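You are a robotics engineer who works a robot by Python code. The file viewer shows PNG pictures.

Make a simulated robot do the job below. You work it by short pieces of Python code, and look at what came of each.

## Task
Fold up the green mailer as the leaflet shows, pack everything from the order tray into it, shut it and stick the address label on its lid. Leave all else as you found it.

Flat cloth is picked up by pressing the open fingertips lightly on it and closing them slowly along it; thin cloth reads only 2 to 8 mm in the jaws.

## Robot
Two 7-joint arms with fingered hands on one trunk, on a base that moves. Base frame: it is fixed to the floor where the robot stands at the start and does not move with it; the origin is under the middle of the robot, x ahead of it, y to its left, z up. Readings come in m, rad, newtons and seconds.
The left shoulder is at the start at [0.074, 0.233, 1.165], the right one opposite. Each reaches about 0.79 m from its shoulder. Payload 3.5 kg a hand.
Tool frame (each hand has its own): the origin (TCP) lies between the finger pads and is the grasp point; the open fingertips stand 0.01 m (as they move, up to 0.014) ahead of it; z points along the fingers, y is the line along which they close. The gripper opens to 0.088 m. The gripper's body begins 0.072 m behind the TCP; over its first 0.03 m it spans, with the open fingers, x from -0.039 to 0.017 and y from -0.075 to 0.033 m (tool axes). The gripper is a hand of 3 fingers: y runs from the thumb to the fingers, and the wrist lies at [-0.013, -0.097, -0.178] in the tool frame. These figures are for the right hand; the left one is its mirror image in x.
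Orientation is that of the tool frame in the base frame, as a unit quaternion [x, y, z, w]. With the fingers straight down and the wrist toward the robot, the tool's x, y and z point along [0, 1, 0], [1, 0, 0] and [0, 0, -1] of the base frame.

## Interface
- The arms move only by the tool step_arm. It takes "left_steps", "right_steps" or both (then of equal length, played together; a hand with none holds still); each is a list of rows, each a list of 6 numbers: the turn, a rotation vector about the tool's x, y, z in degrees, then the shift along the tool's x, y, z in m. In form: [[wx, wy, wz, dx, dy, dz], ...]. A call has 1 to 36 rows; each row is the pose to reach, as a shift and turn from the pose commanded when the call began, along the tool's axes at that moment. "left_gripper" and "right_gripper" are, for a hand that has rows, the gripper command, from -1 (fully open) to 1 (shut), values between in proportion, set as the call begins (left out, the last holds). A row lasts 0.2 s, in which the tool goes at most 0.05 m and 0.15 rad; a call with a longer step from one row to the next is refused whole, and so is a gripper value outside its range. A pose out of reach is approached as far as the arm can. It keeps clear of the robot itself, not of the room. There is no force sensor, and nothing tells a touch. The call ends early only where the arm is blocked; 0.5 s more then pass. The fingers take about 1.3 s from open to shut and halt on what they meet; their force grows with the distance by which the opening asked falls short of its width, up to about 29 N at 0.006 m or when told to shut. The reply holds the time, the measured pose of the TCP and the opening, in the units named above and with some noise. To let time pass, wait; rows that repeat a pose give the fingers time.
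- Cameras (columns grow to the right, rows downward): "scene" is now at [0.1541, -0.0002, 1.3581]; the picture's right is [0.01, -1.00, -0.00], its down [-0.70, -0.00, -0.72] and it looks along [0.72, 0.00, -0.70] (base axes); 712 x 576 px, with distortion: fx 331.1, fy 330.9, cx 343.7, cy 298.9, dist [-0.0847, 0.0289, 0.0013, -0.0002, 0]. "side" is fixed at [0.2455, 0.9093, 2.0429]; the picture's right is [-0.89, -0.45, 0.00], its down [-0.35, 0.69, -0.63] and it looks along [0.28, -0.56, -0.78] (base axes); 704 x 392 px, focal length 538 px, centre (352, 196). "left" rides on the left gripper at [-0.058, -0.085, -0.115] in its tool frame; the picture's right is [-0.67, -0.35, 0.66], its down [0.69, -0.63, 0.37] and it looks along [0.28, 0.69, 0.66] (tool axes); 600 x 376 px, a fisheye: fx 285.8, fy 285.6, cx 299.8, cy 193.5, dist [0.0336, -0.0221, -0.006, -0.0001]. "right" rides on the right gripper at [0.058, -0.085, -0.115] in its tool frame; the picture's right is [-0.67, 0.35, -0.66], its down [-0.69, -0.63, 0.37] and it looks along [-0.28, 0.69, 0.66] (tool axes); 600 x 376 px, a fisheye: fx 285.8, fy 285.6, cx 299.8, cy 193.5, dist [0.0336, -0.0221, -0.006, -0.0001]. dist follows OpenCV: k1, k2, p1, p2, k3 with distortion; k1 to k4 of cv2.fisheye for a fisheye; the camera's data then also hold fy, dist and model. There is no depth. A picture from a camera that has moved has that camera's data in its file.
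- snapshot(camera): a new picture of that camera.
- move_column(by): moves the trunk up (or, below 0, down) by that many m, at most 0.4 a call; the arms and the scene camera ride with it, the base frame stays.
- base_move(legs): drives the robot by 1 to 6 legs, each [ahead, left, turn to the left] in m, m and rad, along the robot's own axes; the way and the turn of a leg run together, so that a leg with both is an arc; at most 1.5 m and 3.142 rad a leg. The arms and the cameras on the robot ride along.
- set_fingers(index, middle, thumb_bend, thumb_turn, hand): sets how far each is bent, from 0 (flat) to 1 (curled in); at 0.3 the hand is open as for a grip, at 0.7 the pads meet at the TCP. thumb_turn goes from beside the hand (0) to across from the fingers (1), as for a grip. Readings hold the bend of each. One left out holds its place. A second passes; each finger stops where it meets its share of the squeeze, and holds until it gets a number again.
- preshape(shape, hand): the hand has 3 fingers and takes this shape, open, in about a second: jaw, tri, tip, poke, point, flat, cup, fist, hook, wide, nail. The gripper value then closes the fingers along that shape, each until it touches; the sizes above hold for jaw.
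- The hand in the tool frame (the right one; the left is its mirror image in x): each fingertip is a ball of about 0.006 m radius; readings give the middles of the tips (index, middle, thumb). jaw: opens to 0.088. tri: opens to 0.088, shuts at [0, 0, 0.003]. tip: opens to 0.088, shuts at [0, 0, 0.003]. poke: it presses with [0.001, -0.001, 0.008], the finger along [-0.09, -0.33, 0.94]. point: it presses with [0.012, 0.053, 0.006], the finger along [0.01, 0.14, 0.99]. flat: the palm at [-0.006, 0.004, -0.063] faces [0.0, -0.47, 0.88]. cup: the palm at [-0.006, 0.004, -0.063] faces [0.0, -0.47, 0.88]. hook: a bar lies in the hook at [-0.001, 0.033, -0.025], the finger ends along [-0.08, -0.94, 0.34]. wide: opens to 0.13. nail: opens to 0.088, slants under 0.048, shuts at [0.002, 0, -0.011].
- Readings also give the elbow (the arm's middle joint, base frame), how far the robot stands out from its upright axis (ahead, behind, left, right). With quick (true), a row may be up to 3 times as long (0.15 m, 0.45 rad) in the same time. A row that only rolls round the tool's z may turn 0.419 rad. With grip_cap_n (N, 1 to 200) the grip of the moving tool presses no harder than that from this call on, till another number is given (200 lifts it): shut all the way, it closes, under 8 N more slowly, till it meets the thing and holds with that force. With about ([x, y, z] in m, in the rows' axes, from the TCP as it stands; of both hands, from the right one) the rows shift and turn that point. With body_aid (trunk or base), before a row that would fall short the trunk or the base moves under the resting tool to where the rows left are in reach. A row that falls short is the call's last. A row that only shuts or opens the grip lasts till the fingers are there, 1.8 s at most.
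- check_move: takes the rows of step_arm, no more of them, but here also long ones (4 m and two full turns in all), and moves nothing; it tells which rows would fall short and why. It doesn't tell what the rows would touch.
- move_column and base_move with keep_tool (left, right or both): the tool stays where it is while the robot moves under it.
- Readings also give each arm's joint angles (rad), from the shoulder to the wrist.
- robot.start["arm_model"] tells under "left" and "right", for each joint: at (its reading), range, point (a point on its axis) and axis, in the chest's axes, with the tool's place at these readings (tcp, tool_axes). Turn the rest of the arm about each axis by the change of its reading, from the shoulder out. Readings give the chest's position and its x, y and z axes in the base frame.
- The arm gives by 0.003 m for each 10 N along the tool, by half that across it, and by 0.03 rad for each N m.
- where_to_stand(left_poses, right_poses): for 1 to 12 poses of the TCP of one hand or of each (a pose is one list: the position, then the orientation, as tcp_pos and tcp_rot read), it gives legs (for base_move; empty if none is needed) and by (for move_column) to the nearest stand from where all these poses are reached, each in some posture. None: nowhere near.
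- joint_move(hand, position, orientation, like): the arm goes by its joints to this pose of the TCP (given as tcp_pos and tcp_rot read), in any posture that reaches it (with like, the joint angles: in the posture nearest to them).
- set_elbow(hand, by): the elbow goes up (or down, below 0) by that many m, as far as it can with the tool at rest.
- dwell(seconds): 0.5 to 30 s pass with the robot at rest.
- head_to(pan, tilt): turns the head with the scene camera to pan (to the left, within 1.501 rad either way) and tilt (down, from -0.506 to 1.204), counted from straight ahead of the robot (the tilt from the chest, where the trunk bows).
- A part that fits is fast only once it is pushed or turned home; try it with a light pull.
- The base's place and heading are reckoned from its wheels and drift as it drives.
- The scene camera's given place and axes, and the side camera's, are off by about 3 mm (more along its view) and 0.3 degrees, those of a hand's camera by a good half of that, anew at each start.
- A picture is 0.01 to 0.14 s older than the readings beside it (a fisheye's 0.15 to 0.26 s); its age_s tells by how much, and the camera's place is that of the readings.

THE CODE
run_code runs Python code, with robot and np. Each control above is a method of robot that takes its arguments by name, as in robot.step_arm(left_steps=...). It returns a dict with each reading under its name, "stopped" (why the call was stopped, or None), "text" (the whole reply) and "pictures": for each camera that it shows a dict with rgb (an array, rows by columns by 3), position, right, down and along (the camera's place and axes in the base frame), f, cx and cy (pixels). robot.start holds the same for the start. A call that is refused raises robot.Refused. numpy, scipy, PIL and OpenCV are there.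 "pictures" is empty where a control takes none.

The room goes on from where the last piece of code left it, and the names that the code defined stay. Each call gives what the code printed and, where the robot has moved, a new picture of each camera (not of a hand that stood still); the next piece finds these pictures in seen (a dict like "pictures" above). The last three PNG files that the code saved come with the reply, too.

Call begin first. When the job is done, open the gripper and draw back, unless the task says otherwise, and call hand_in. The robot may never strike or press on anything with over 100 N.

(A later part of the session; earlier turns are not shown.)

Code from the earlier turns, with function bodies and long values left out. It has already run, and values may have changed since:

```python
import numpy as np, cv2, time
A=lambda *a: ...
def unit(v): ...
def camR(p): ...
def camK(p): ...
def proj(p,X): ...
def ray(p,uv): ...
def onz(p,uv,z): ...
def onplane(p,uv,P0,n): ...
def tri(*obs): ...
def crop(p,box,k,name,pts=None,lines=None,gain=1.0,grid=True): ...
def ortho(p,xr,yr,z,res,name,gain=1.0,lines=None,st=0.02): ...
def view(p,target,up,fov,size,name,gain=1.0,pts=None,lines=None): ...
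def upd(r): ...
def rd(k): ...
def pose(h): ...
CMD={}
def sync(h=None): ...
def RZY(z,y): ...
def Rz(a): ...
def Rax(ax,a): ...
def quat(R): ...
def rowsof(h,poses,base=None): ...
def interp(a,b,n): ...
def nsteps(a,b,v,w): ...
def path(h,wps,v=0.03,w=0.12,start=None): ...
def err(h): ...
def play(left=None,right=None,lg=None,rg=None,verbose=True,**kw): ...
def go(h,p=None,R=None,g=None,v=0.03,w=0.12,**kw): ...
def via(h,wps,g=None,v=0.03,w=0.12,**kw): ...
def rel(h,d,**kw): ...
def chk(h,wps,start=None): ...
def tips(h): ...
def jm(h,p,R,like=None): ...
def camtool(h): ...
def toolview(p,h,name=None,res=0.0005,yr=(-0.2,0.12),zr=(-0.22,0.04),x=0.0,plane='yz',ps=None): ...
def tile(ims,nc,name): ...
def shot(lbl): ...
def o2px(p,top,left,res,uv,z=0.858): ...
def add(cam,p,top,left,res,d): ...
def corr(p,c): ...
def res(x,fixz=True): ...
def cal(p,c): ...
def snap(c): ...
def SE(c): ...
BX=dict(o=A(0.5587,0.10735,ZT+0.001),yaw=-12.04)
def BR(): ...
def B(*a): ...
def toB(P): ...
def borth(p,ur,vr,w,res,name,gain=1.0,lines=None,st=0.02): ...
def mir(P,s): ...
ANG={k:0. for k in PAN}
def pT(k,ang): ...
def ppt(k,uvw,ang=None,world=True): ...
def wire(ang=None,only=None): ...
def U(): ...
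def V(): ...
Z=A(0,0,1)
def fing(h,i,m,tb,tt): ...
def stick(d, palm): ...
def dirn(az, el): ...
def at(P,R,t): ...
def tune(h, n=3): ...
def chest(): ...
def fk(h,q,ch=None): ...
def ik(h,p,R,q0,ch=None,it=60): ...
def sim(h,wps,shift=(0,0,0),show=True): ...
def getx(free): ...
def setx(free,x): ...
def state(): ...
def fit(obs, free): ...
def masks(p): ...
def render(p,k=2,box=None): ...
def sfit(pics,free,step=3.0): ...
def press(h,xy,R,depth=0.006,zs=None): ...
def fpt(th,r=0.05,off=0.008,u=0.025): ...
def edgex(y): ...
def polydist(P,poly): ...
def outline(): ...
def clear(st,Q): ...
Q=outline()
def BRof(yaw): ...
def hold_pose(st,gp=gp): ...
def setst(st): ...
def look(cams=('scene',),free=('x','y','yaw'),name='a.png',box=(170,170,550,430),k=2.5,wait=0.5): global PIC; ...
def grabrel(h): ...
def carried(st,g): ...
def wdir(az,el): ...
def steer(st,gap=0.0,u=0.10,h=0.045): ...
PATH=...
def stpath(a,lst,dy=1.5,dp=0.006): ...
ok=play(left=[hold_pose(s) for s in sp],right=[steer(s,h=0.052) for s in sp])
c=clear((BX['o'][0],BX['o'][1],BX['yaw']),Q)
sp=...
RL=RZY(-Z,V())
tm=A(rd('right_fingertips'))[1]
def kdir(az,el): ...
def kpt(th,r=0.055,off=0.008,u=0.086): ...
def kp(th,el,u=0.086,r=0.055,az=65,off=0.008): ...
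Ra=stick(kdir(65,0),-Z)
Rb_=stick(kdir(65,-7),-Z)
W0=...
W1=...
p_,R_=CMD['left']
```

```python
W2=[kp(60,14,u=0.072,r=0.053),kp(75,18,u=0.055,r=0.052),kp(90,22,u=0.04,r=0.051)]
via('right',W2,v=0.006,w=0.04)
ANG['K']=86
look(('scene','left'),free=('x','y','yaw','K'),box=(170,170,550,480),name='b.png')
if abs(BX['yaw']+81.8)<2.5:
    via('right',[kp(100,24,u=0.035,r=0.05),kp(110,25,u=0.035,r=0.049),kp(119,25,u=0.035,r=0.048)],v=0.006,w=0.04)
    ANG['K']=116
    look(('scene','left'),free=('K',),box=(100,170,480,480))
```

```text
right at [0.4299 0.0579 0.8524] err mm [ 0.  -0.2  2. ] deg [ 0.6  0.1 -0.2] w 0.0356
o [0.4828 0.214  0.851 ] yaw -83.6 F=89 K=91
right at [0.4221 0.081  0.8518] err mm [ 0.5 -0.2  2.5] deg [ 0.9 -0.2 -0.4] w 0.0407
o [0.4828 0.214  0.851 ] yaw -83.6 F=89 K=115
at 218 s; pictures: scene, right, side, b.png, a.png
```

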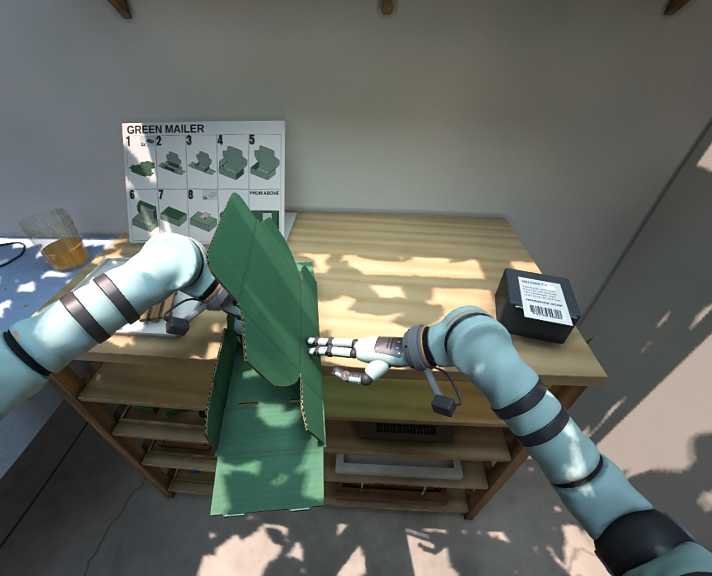

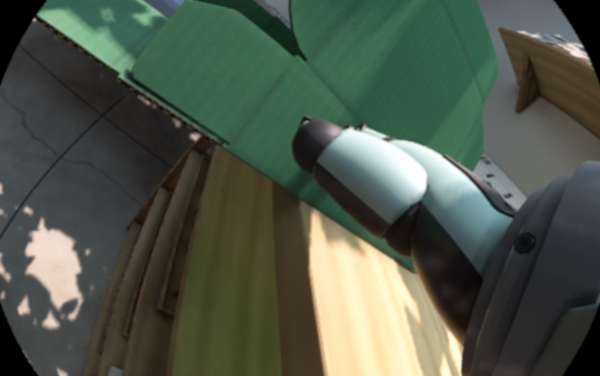

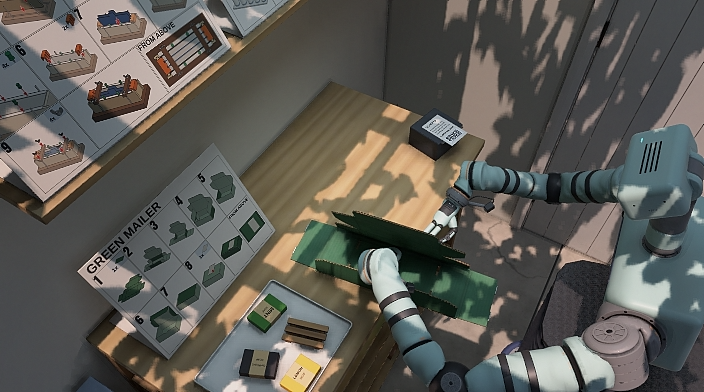

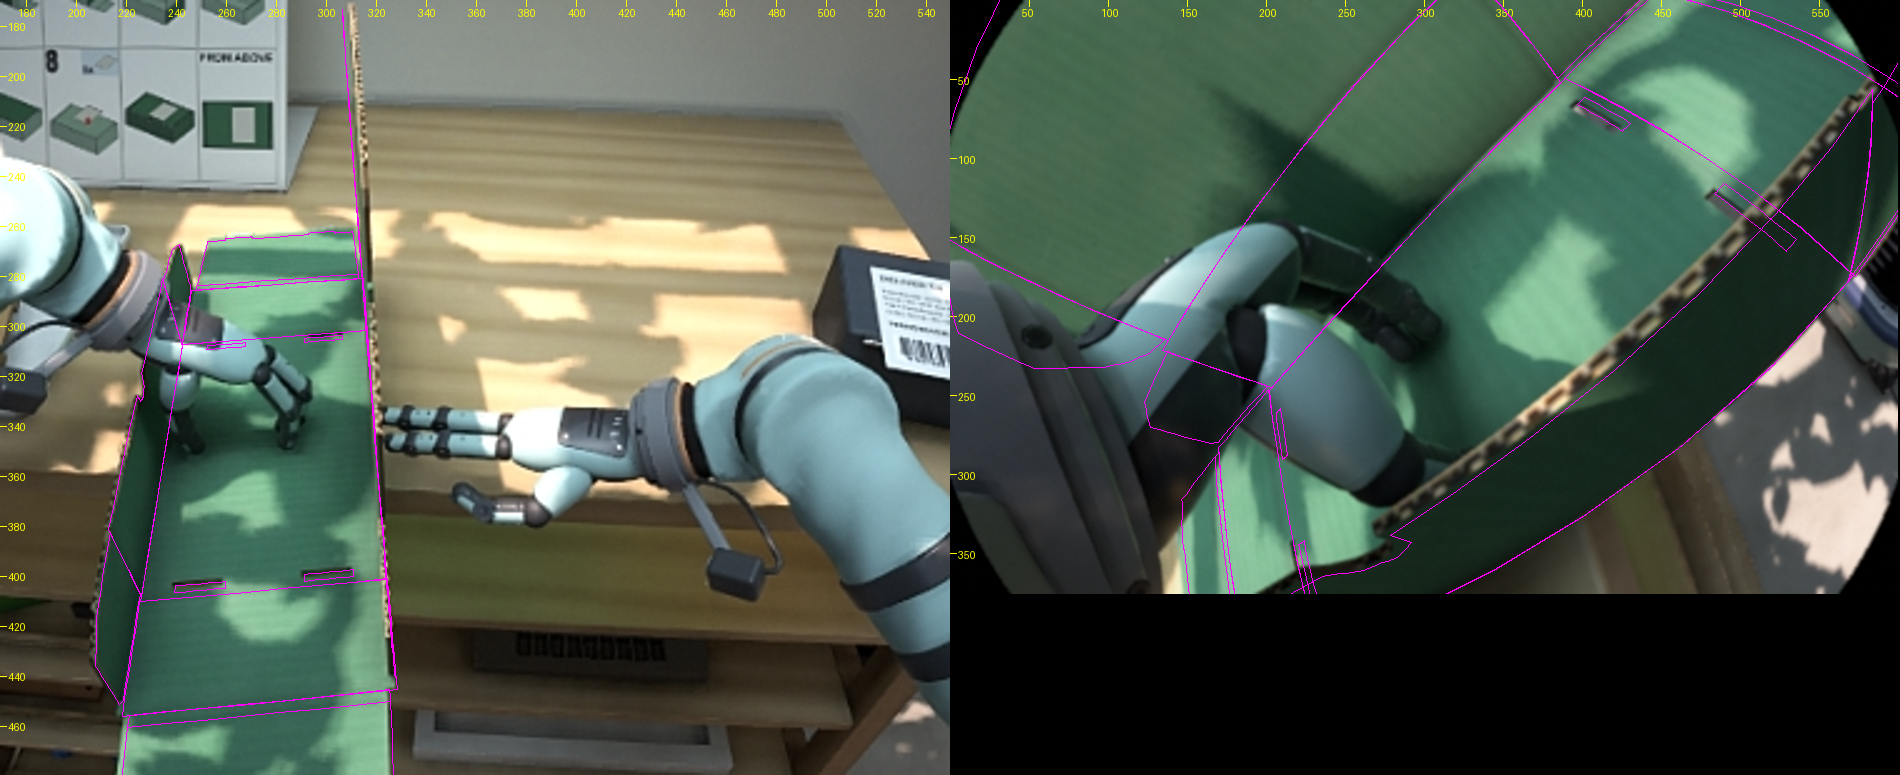

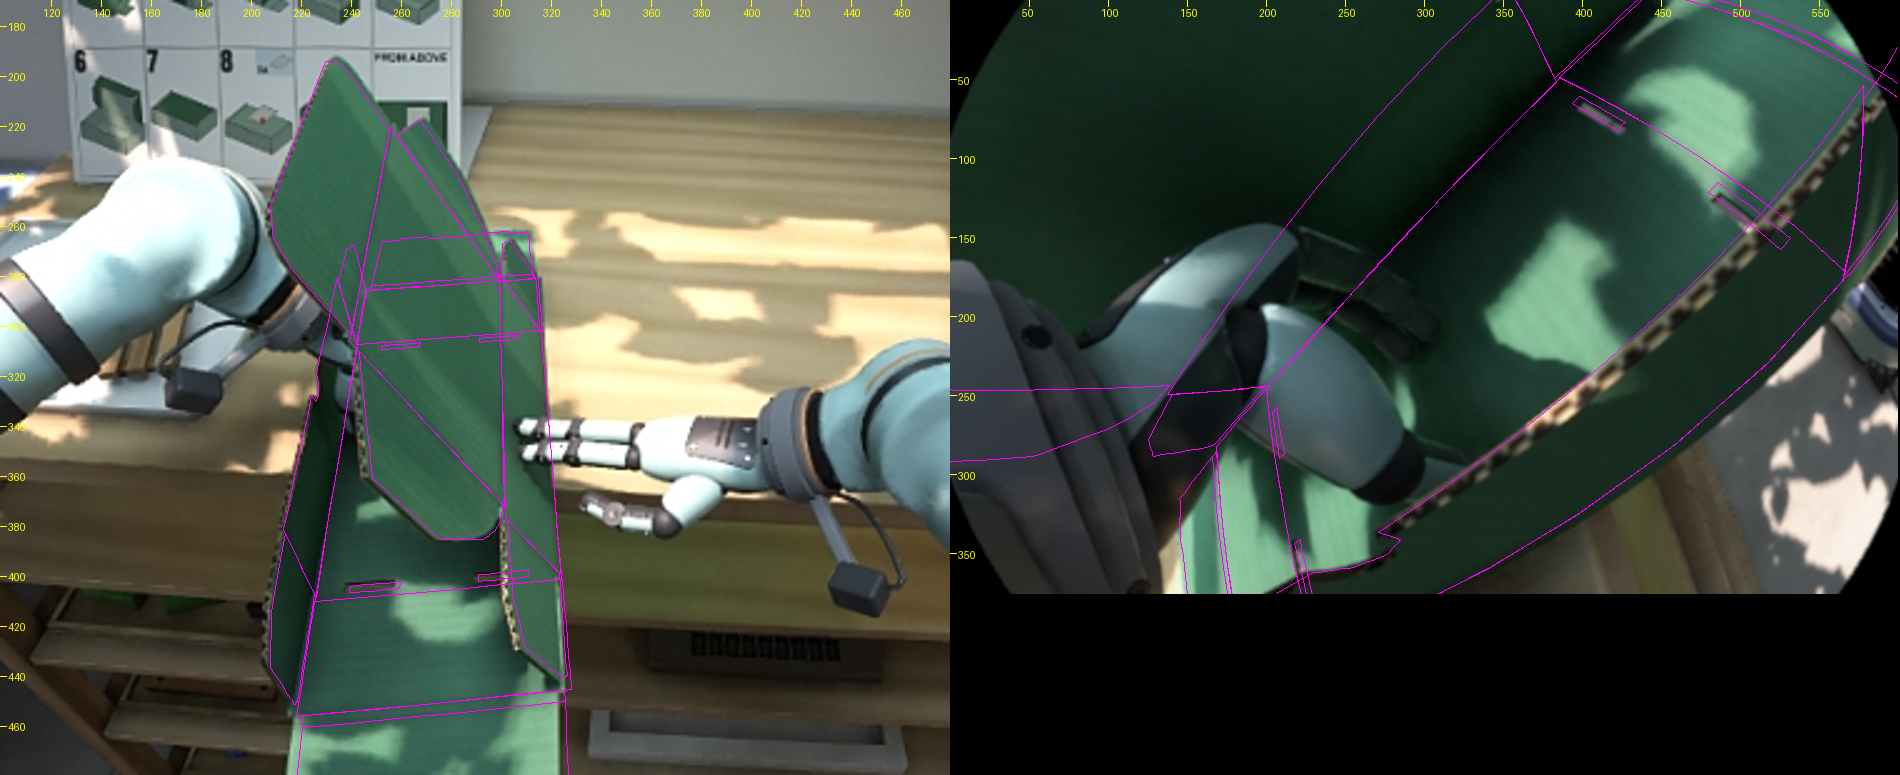

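```python
via('right',[kp(100,24,u=0.035,r=0.05),kp(80,22,u=0.035,r=0.052),kp(60,20,u=0.035,r=0.055)],v=0.008,w=0.04)
rel('left',[0,0,0.012],v=0.004,verbose=False)
rel('left',0.09*Z-0.005*V(),v=0.02)
ANG['K']=74
look(('scene','left'),free=('x','y','yaw','K'),box=(170,170,550,480),name='b.png')
go('left',CMD['left'][0]-0.12*V())
fing('left',0,0,1,0.1); upd(robot.dwell(seconds=0.5)); print(rd('left_fingertips'))
tmL=A(rd('left_fingertips'))[1]
RLs=stick(dirn(20,30),-Z)
WL=[at(B(0.035,-0.13,0.06),RLs,tmL),at(B(0.035,-0.11,0.009),RLs,tmL),at(B(0.035,-0.083,0.009),RLs,tmL)]
print(chk('left',WL))
```

```text
right at [0.4279 0.0351 0.8395] err mm [-0.7  0.1 -0.9] deg [-0.4  0.   0.1] w 0.0395
left at [0.478  0.2359 0.9616] err mm [ 0.6 -0.3  1.7] deg [-0.2 -0.3  0.2] w 0.0487
o [0.4836 0.2147 0.851 ] yaw -84.6 F=89 K=73
left at [0.4674 0.3578 0.9566] err mm [ 1.3  2.1 -3.3] deg [-0.4 -0.2  0.2] w 0.0492
left bend [0.06, 0.07, 1.0, 0.25] [[-0.0079, 0.0742, -0.0135], [0.0086, 0.0807, -0.0102], [-0.0269, 0.0323, -0.0337]]
[[-0.0104, 0.0796, -0.0191], [0.0087, 0.0887, -0.0165], [-0.032, 0.0352, -0.0415]]
every row is in reach
left fingertips at the last pose, as now bent (base frame): [[0.422, 0.295, 0.859], [0.443, 0.295, 0.859], [0.381, 0.33, 0.869]]
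at 228 s; pictures: scene, right, left, side, b.png
```

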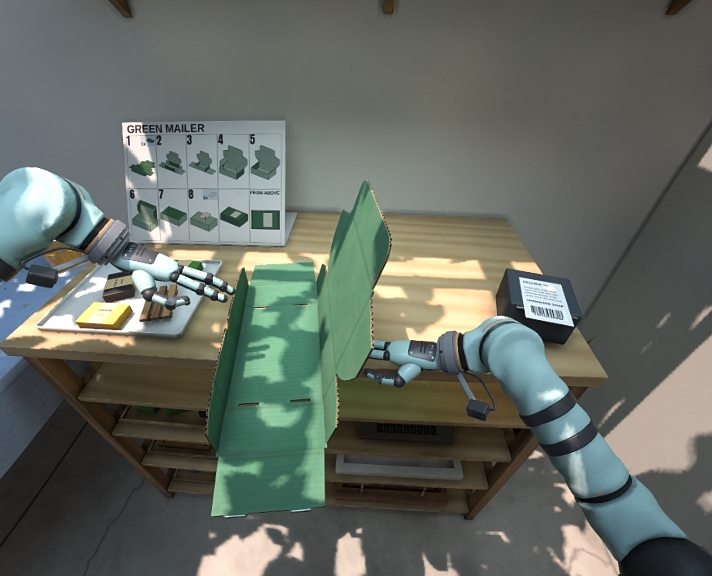

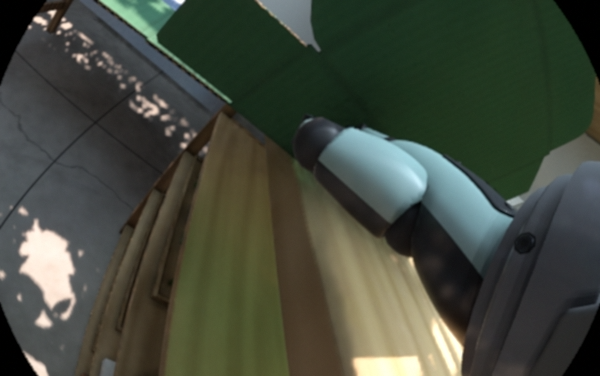

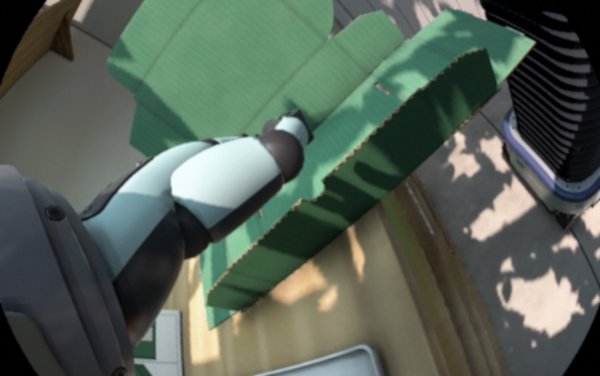

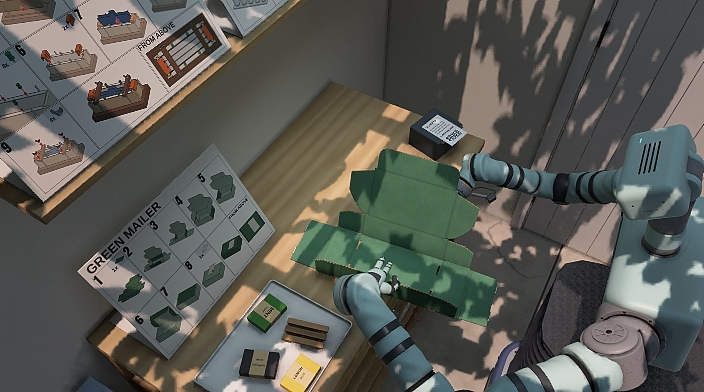

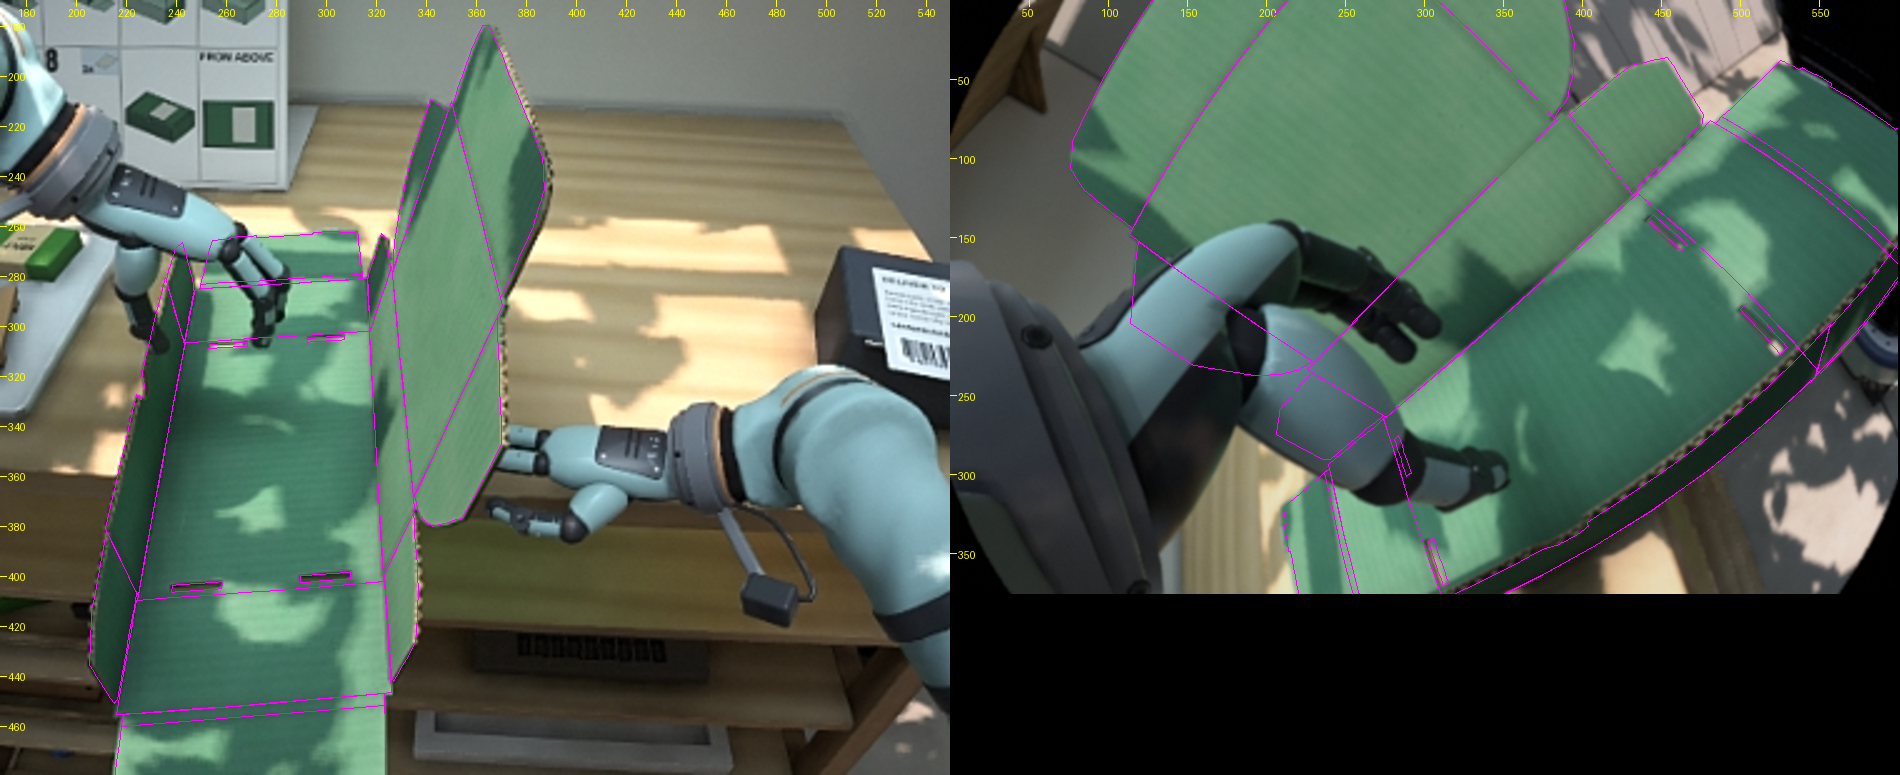

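```python
WL=[at(B(0.0,-0.135,0.07),RLs,tmL),at(B(0.0,-0.11,0.010),RLs,tmL)]
via('left',WL); go('left',*at(B(0.0,-0.084,0.010),RLs,tmL),v=0.006)
print(toB(tips('left')))
via('right',[kp(62,22,u=0.0,r=0.058)],v=0.01)
via('right',[kp(75,24,u=0,r=0.058),kp(85,25,u=0,r=0.056),kp(95,25,u=0,r=0.054),kp(105,25,u=0,r=0.052),kp(115,25,u=0,r=0.050)],v=0.005,w=0.04)
ANG['K']=112
look(('scene','left','right'),free=('x','y','yaw','K'),box=(100,170,480,480))
```

```text
left at [0.4345 0.3938 0.8205] err mm [ 3.9  0.1 -0.8] deg [-0.2 -0.   0.2] w 0.0402
left at [0.4352 0.3677 0.8197] err mm [ 2.1 -0.1 -1.6] deg [-0.1 -0.   0.3] w 0.041
[[ 0.0182 -0.084   0.0117]
 [-0.0029 -0.0833  0.0076]
 [ 0.0565 -0.124   0.0188]]
right at [0.4605 0.041  0.8464] err mm [-0.   2.6 -0.5] deg [-0.3  0.   0.1] w 0.0392
right at [0.455  0.0835 0.8523] err mm [-0.1 -0.4  0.2] deg [ 0.  -0.  -0.3] w 0.039
o [0.4835 0.2163 0.851 ] yaw -83.9 F=89 K=113
at 237 s; pictures: scene, right, left, side, a.png
```

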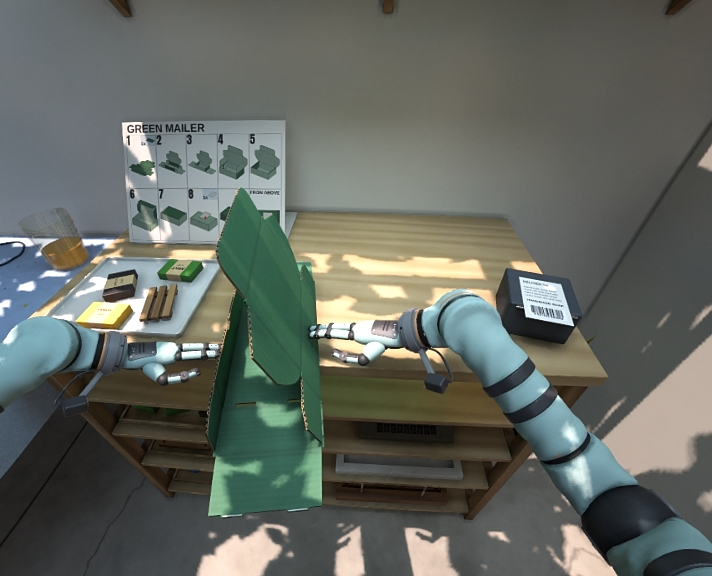

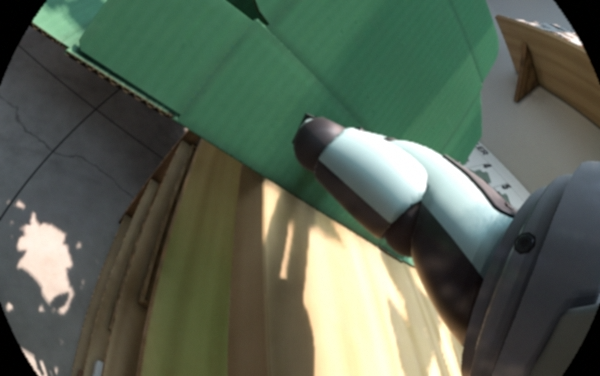

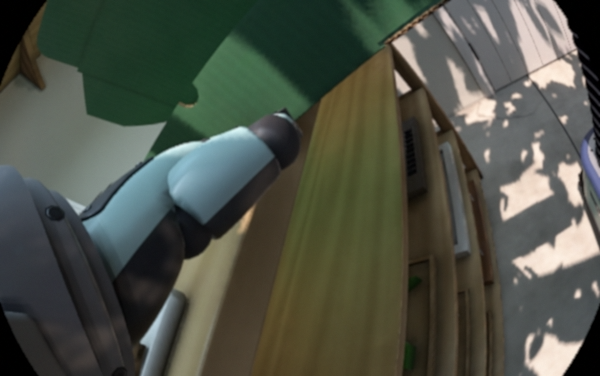

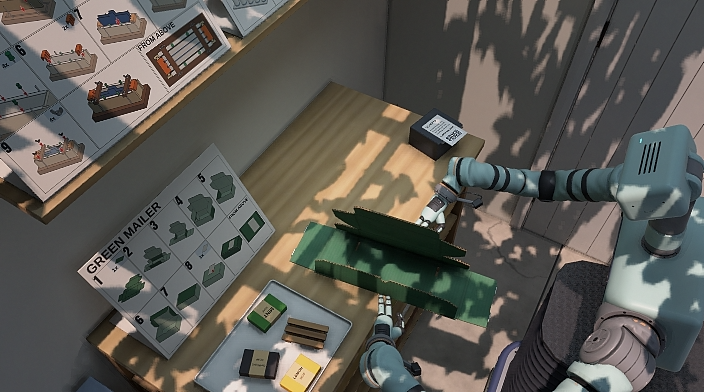

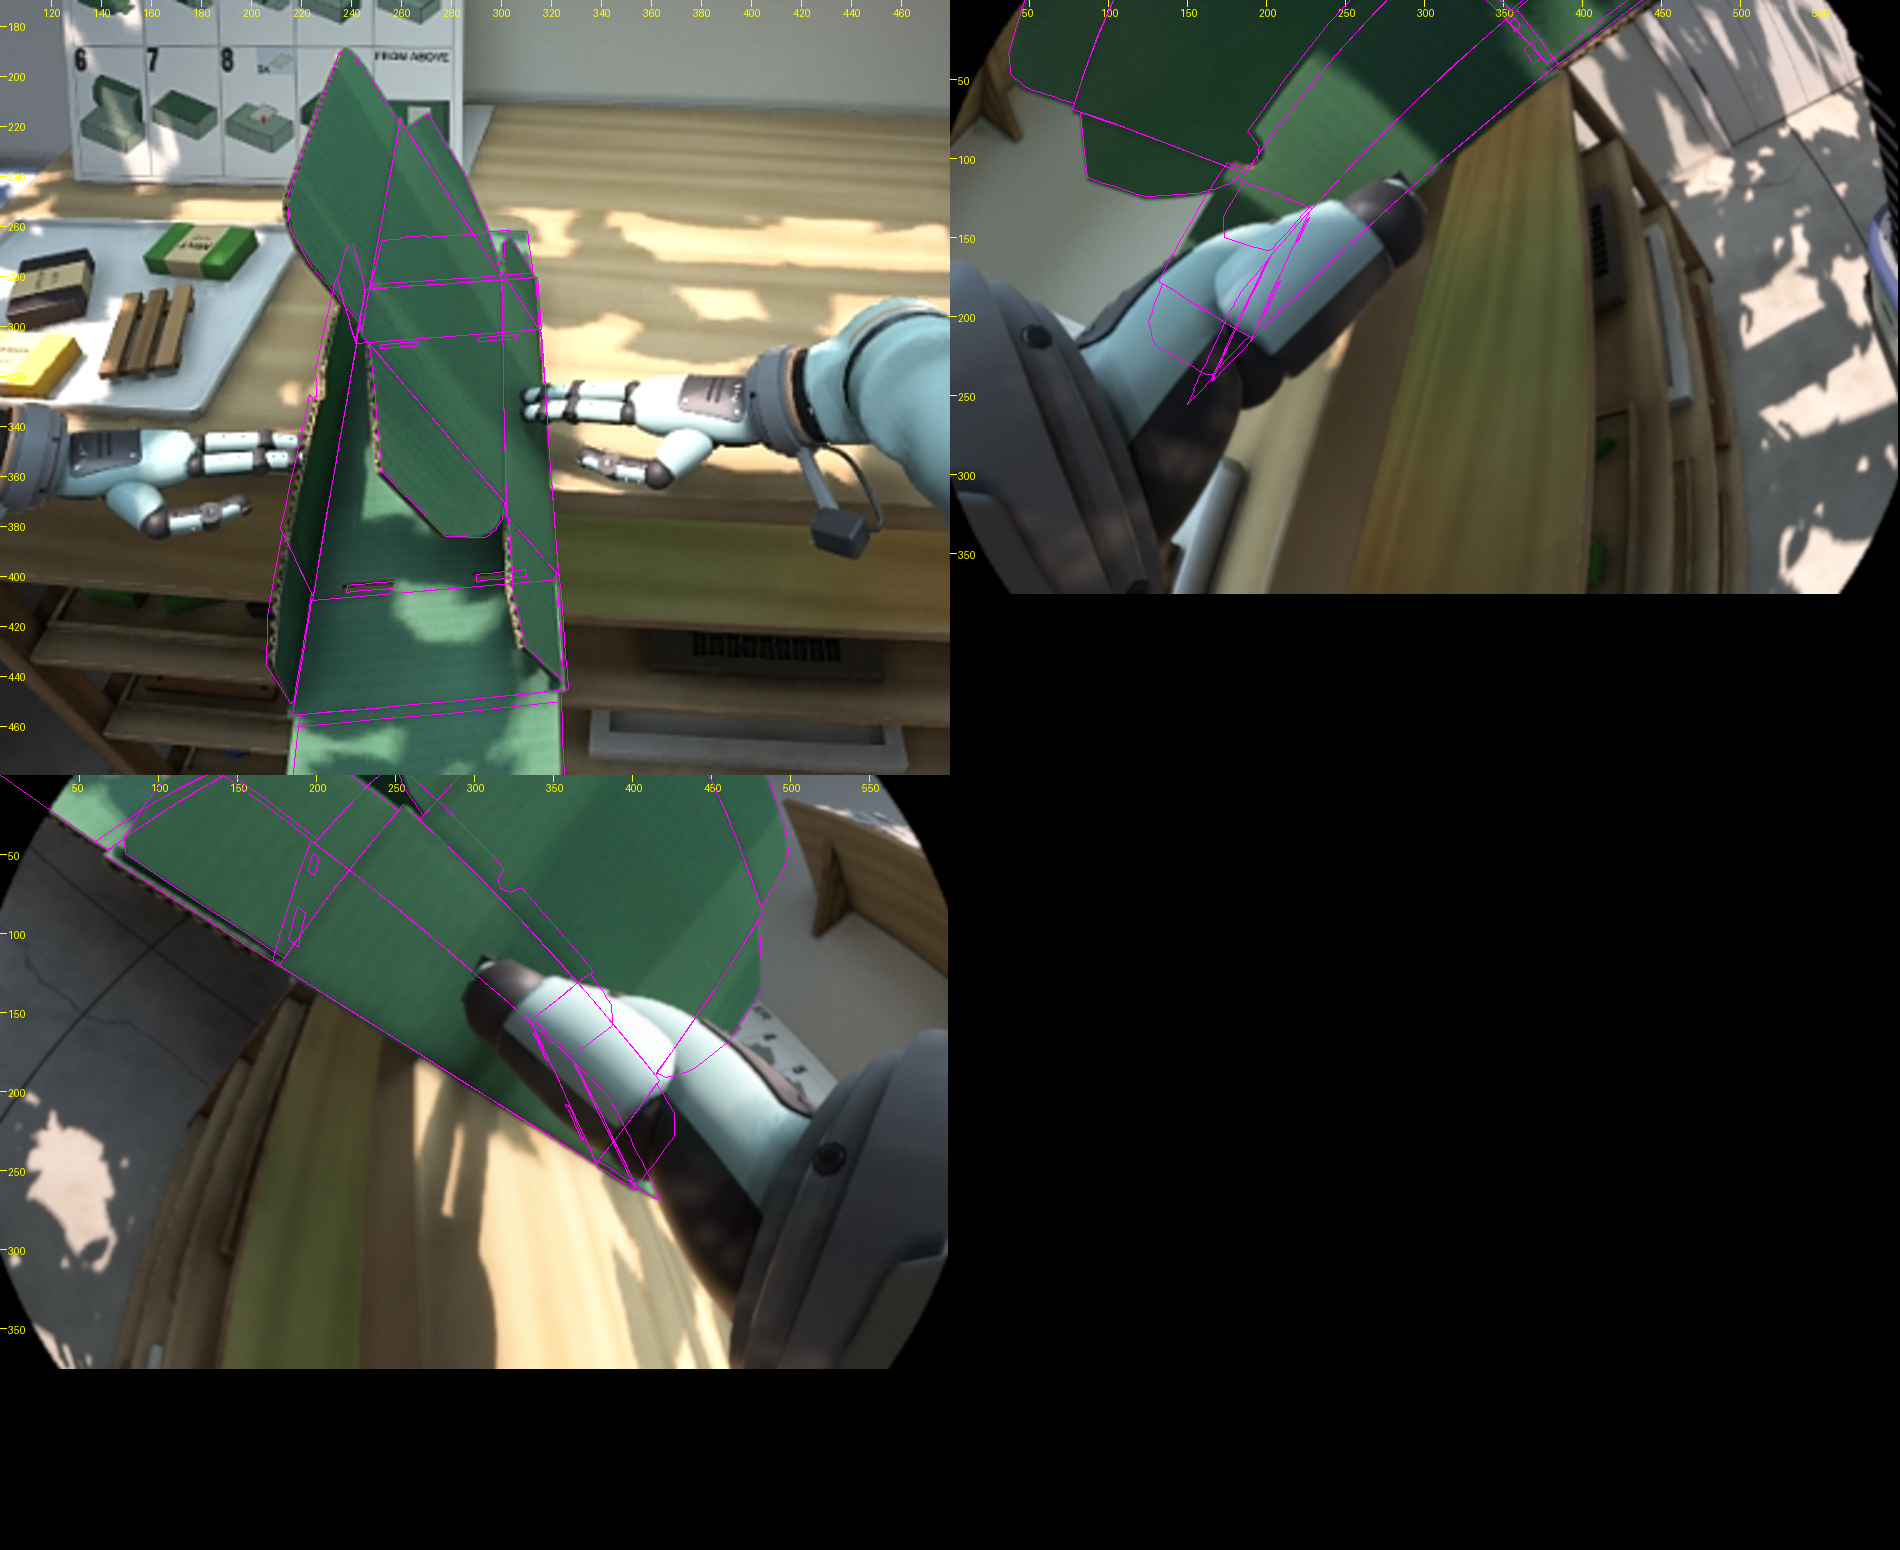

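```python
via('right',[kp(125,27,u=0,r=0.049),kp(133,29,u=0,r=0.048),kp(140,30,u=0,r=0.047)],v=0.004,w=0.04)
ANG['K']=136
look(('scene','side'),free=('K',),box=(100,170,480,480))
```

```text
right at [0.4548 0.1002 0.8476] err mm [1.1 1.8 0.9] deg [ 0.5 -0.2 -0.6] w 0.0404
o [0.4835 0.2163 0.851 ] yaw -83.9 F=89 K=134
at 240 s; pictures: scene, right, side, a.png
```

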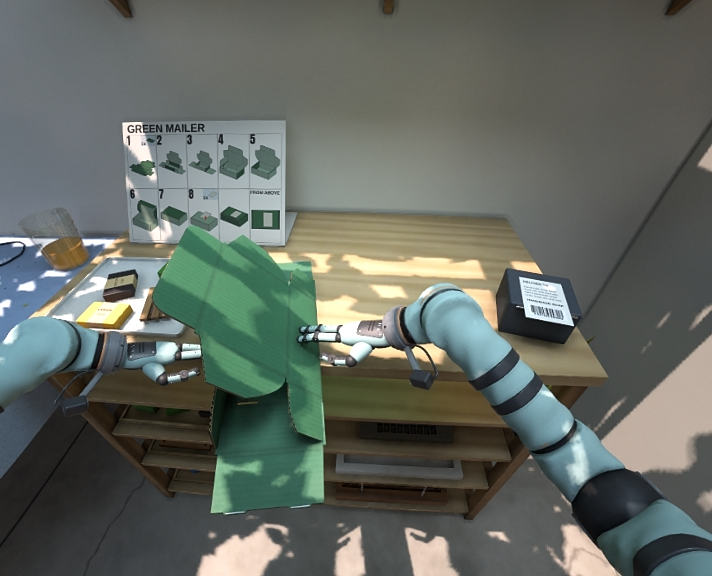

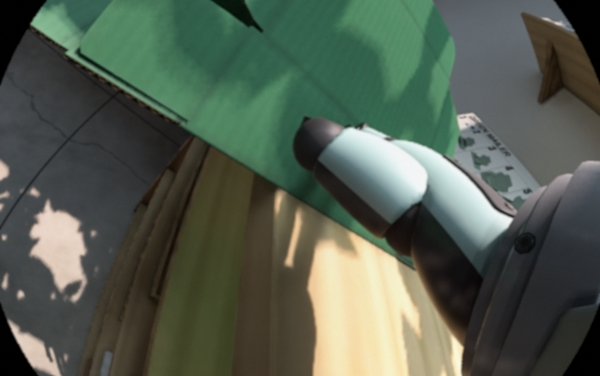

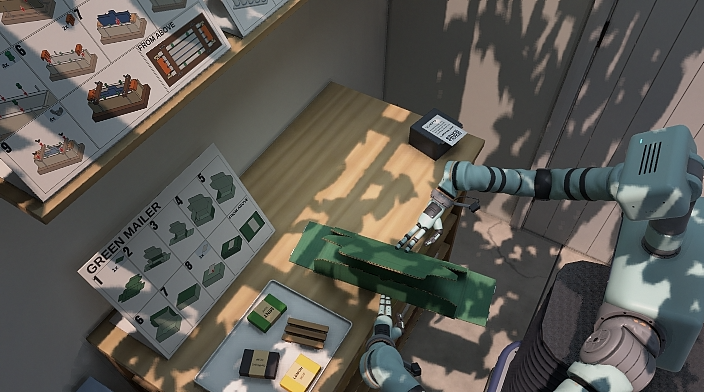

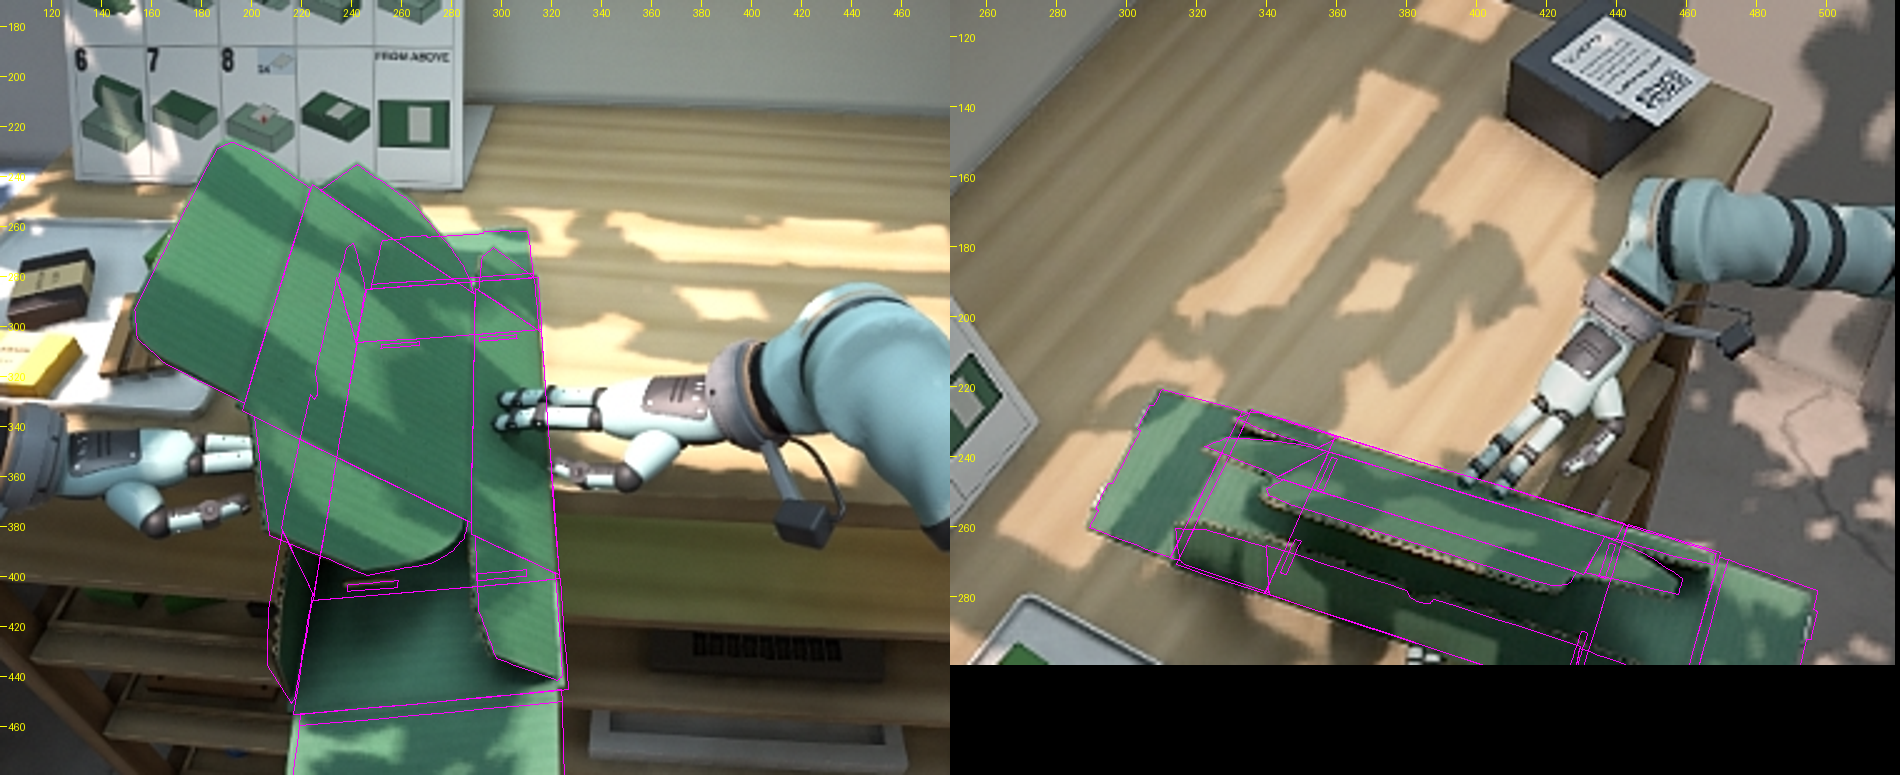

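```python
via('right',[kp(143,30,u=0,r=0.047)],v=0.004,w=0.04)
via('right',[kp(130,29,u=0,r=0.048),kp(115,27,u=0,r=0.048),kp(100,25,u=0,r=0.049),kp(85,25,u=0,r=0.05),kp(65,25,u=0,r=0.055)],v=0.006,w=0.04)
rel('left',-0.02*V(),v=0.01)
ANG['K']=89
look(('scene','right'),free=('x','y','yaw','K'),box=(150,140,530,520),wait=1)
crop(PIC['scene'],(190,160,350,460),4,'b.png',lines=wire());
```

```text
right at [0.4532 0.1011 0.845 ] err mm [-0.3  0.9 -0.1] deg [ 0.5 -0.1 -0.3] w 0.0401
right at [0.4601 0.0431 0.8497] err mm [-1.4  2.1 -0.2] deg [-0.2 -0.2 -0.3] w 0.0407
left at [0.4342 0.3892 0.82  ] err mm [ 3.2  1.5 -1.3] deg [-0.3 -0.1  0.2] w 0.04
o [0.4787 0.2135 0.851 ] yaw -83.3 F=89 K=98
at 245 s; pictures: scene, right, left, side, a.png, b.png
```

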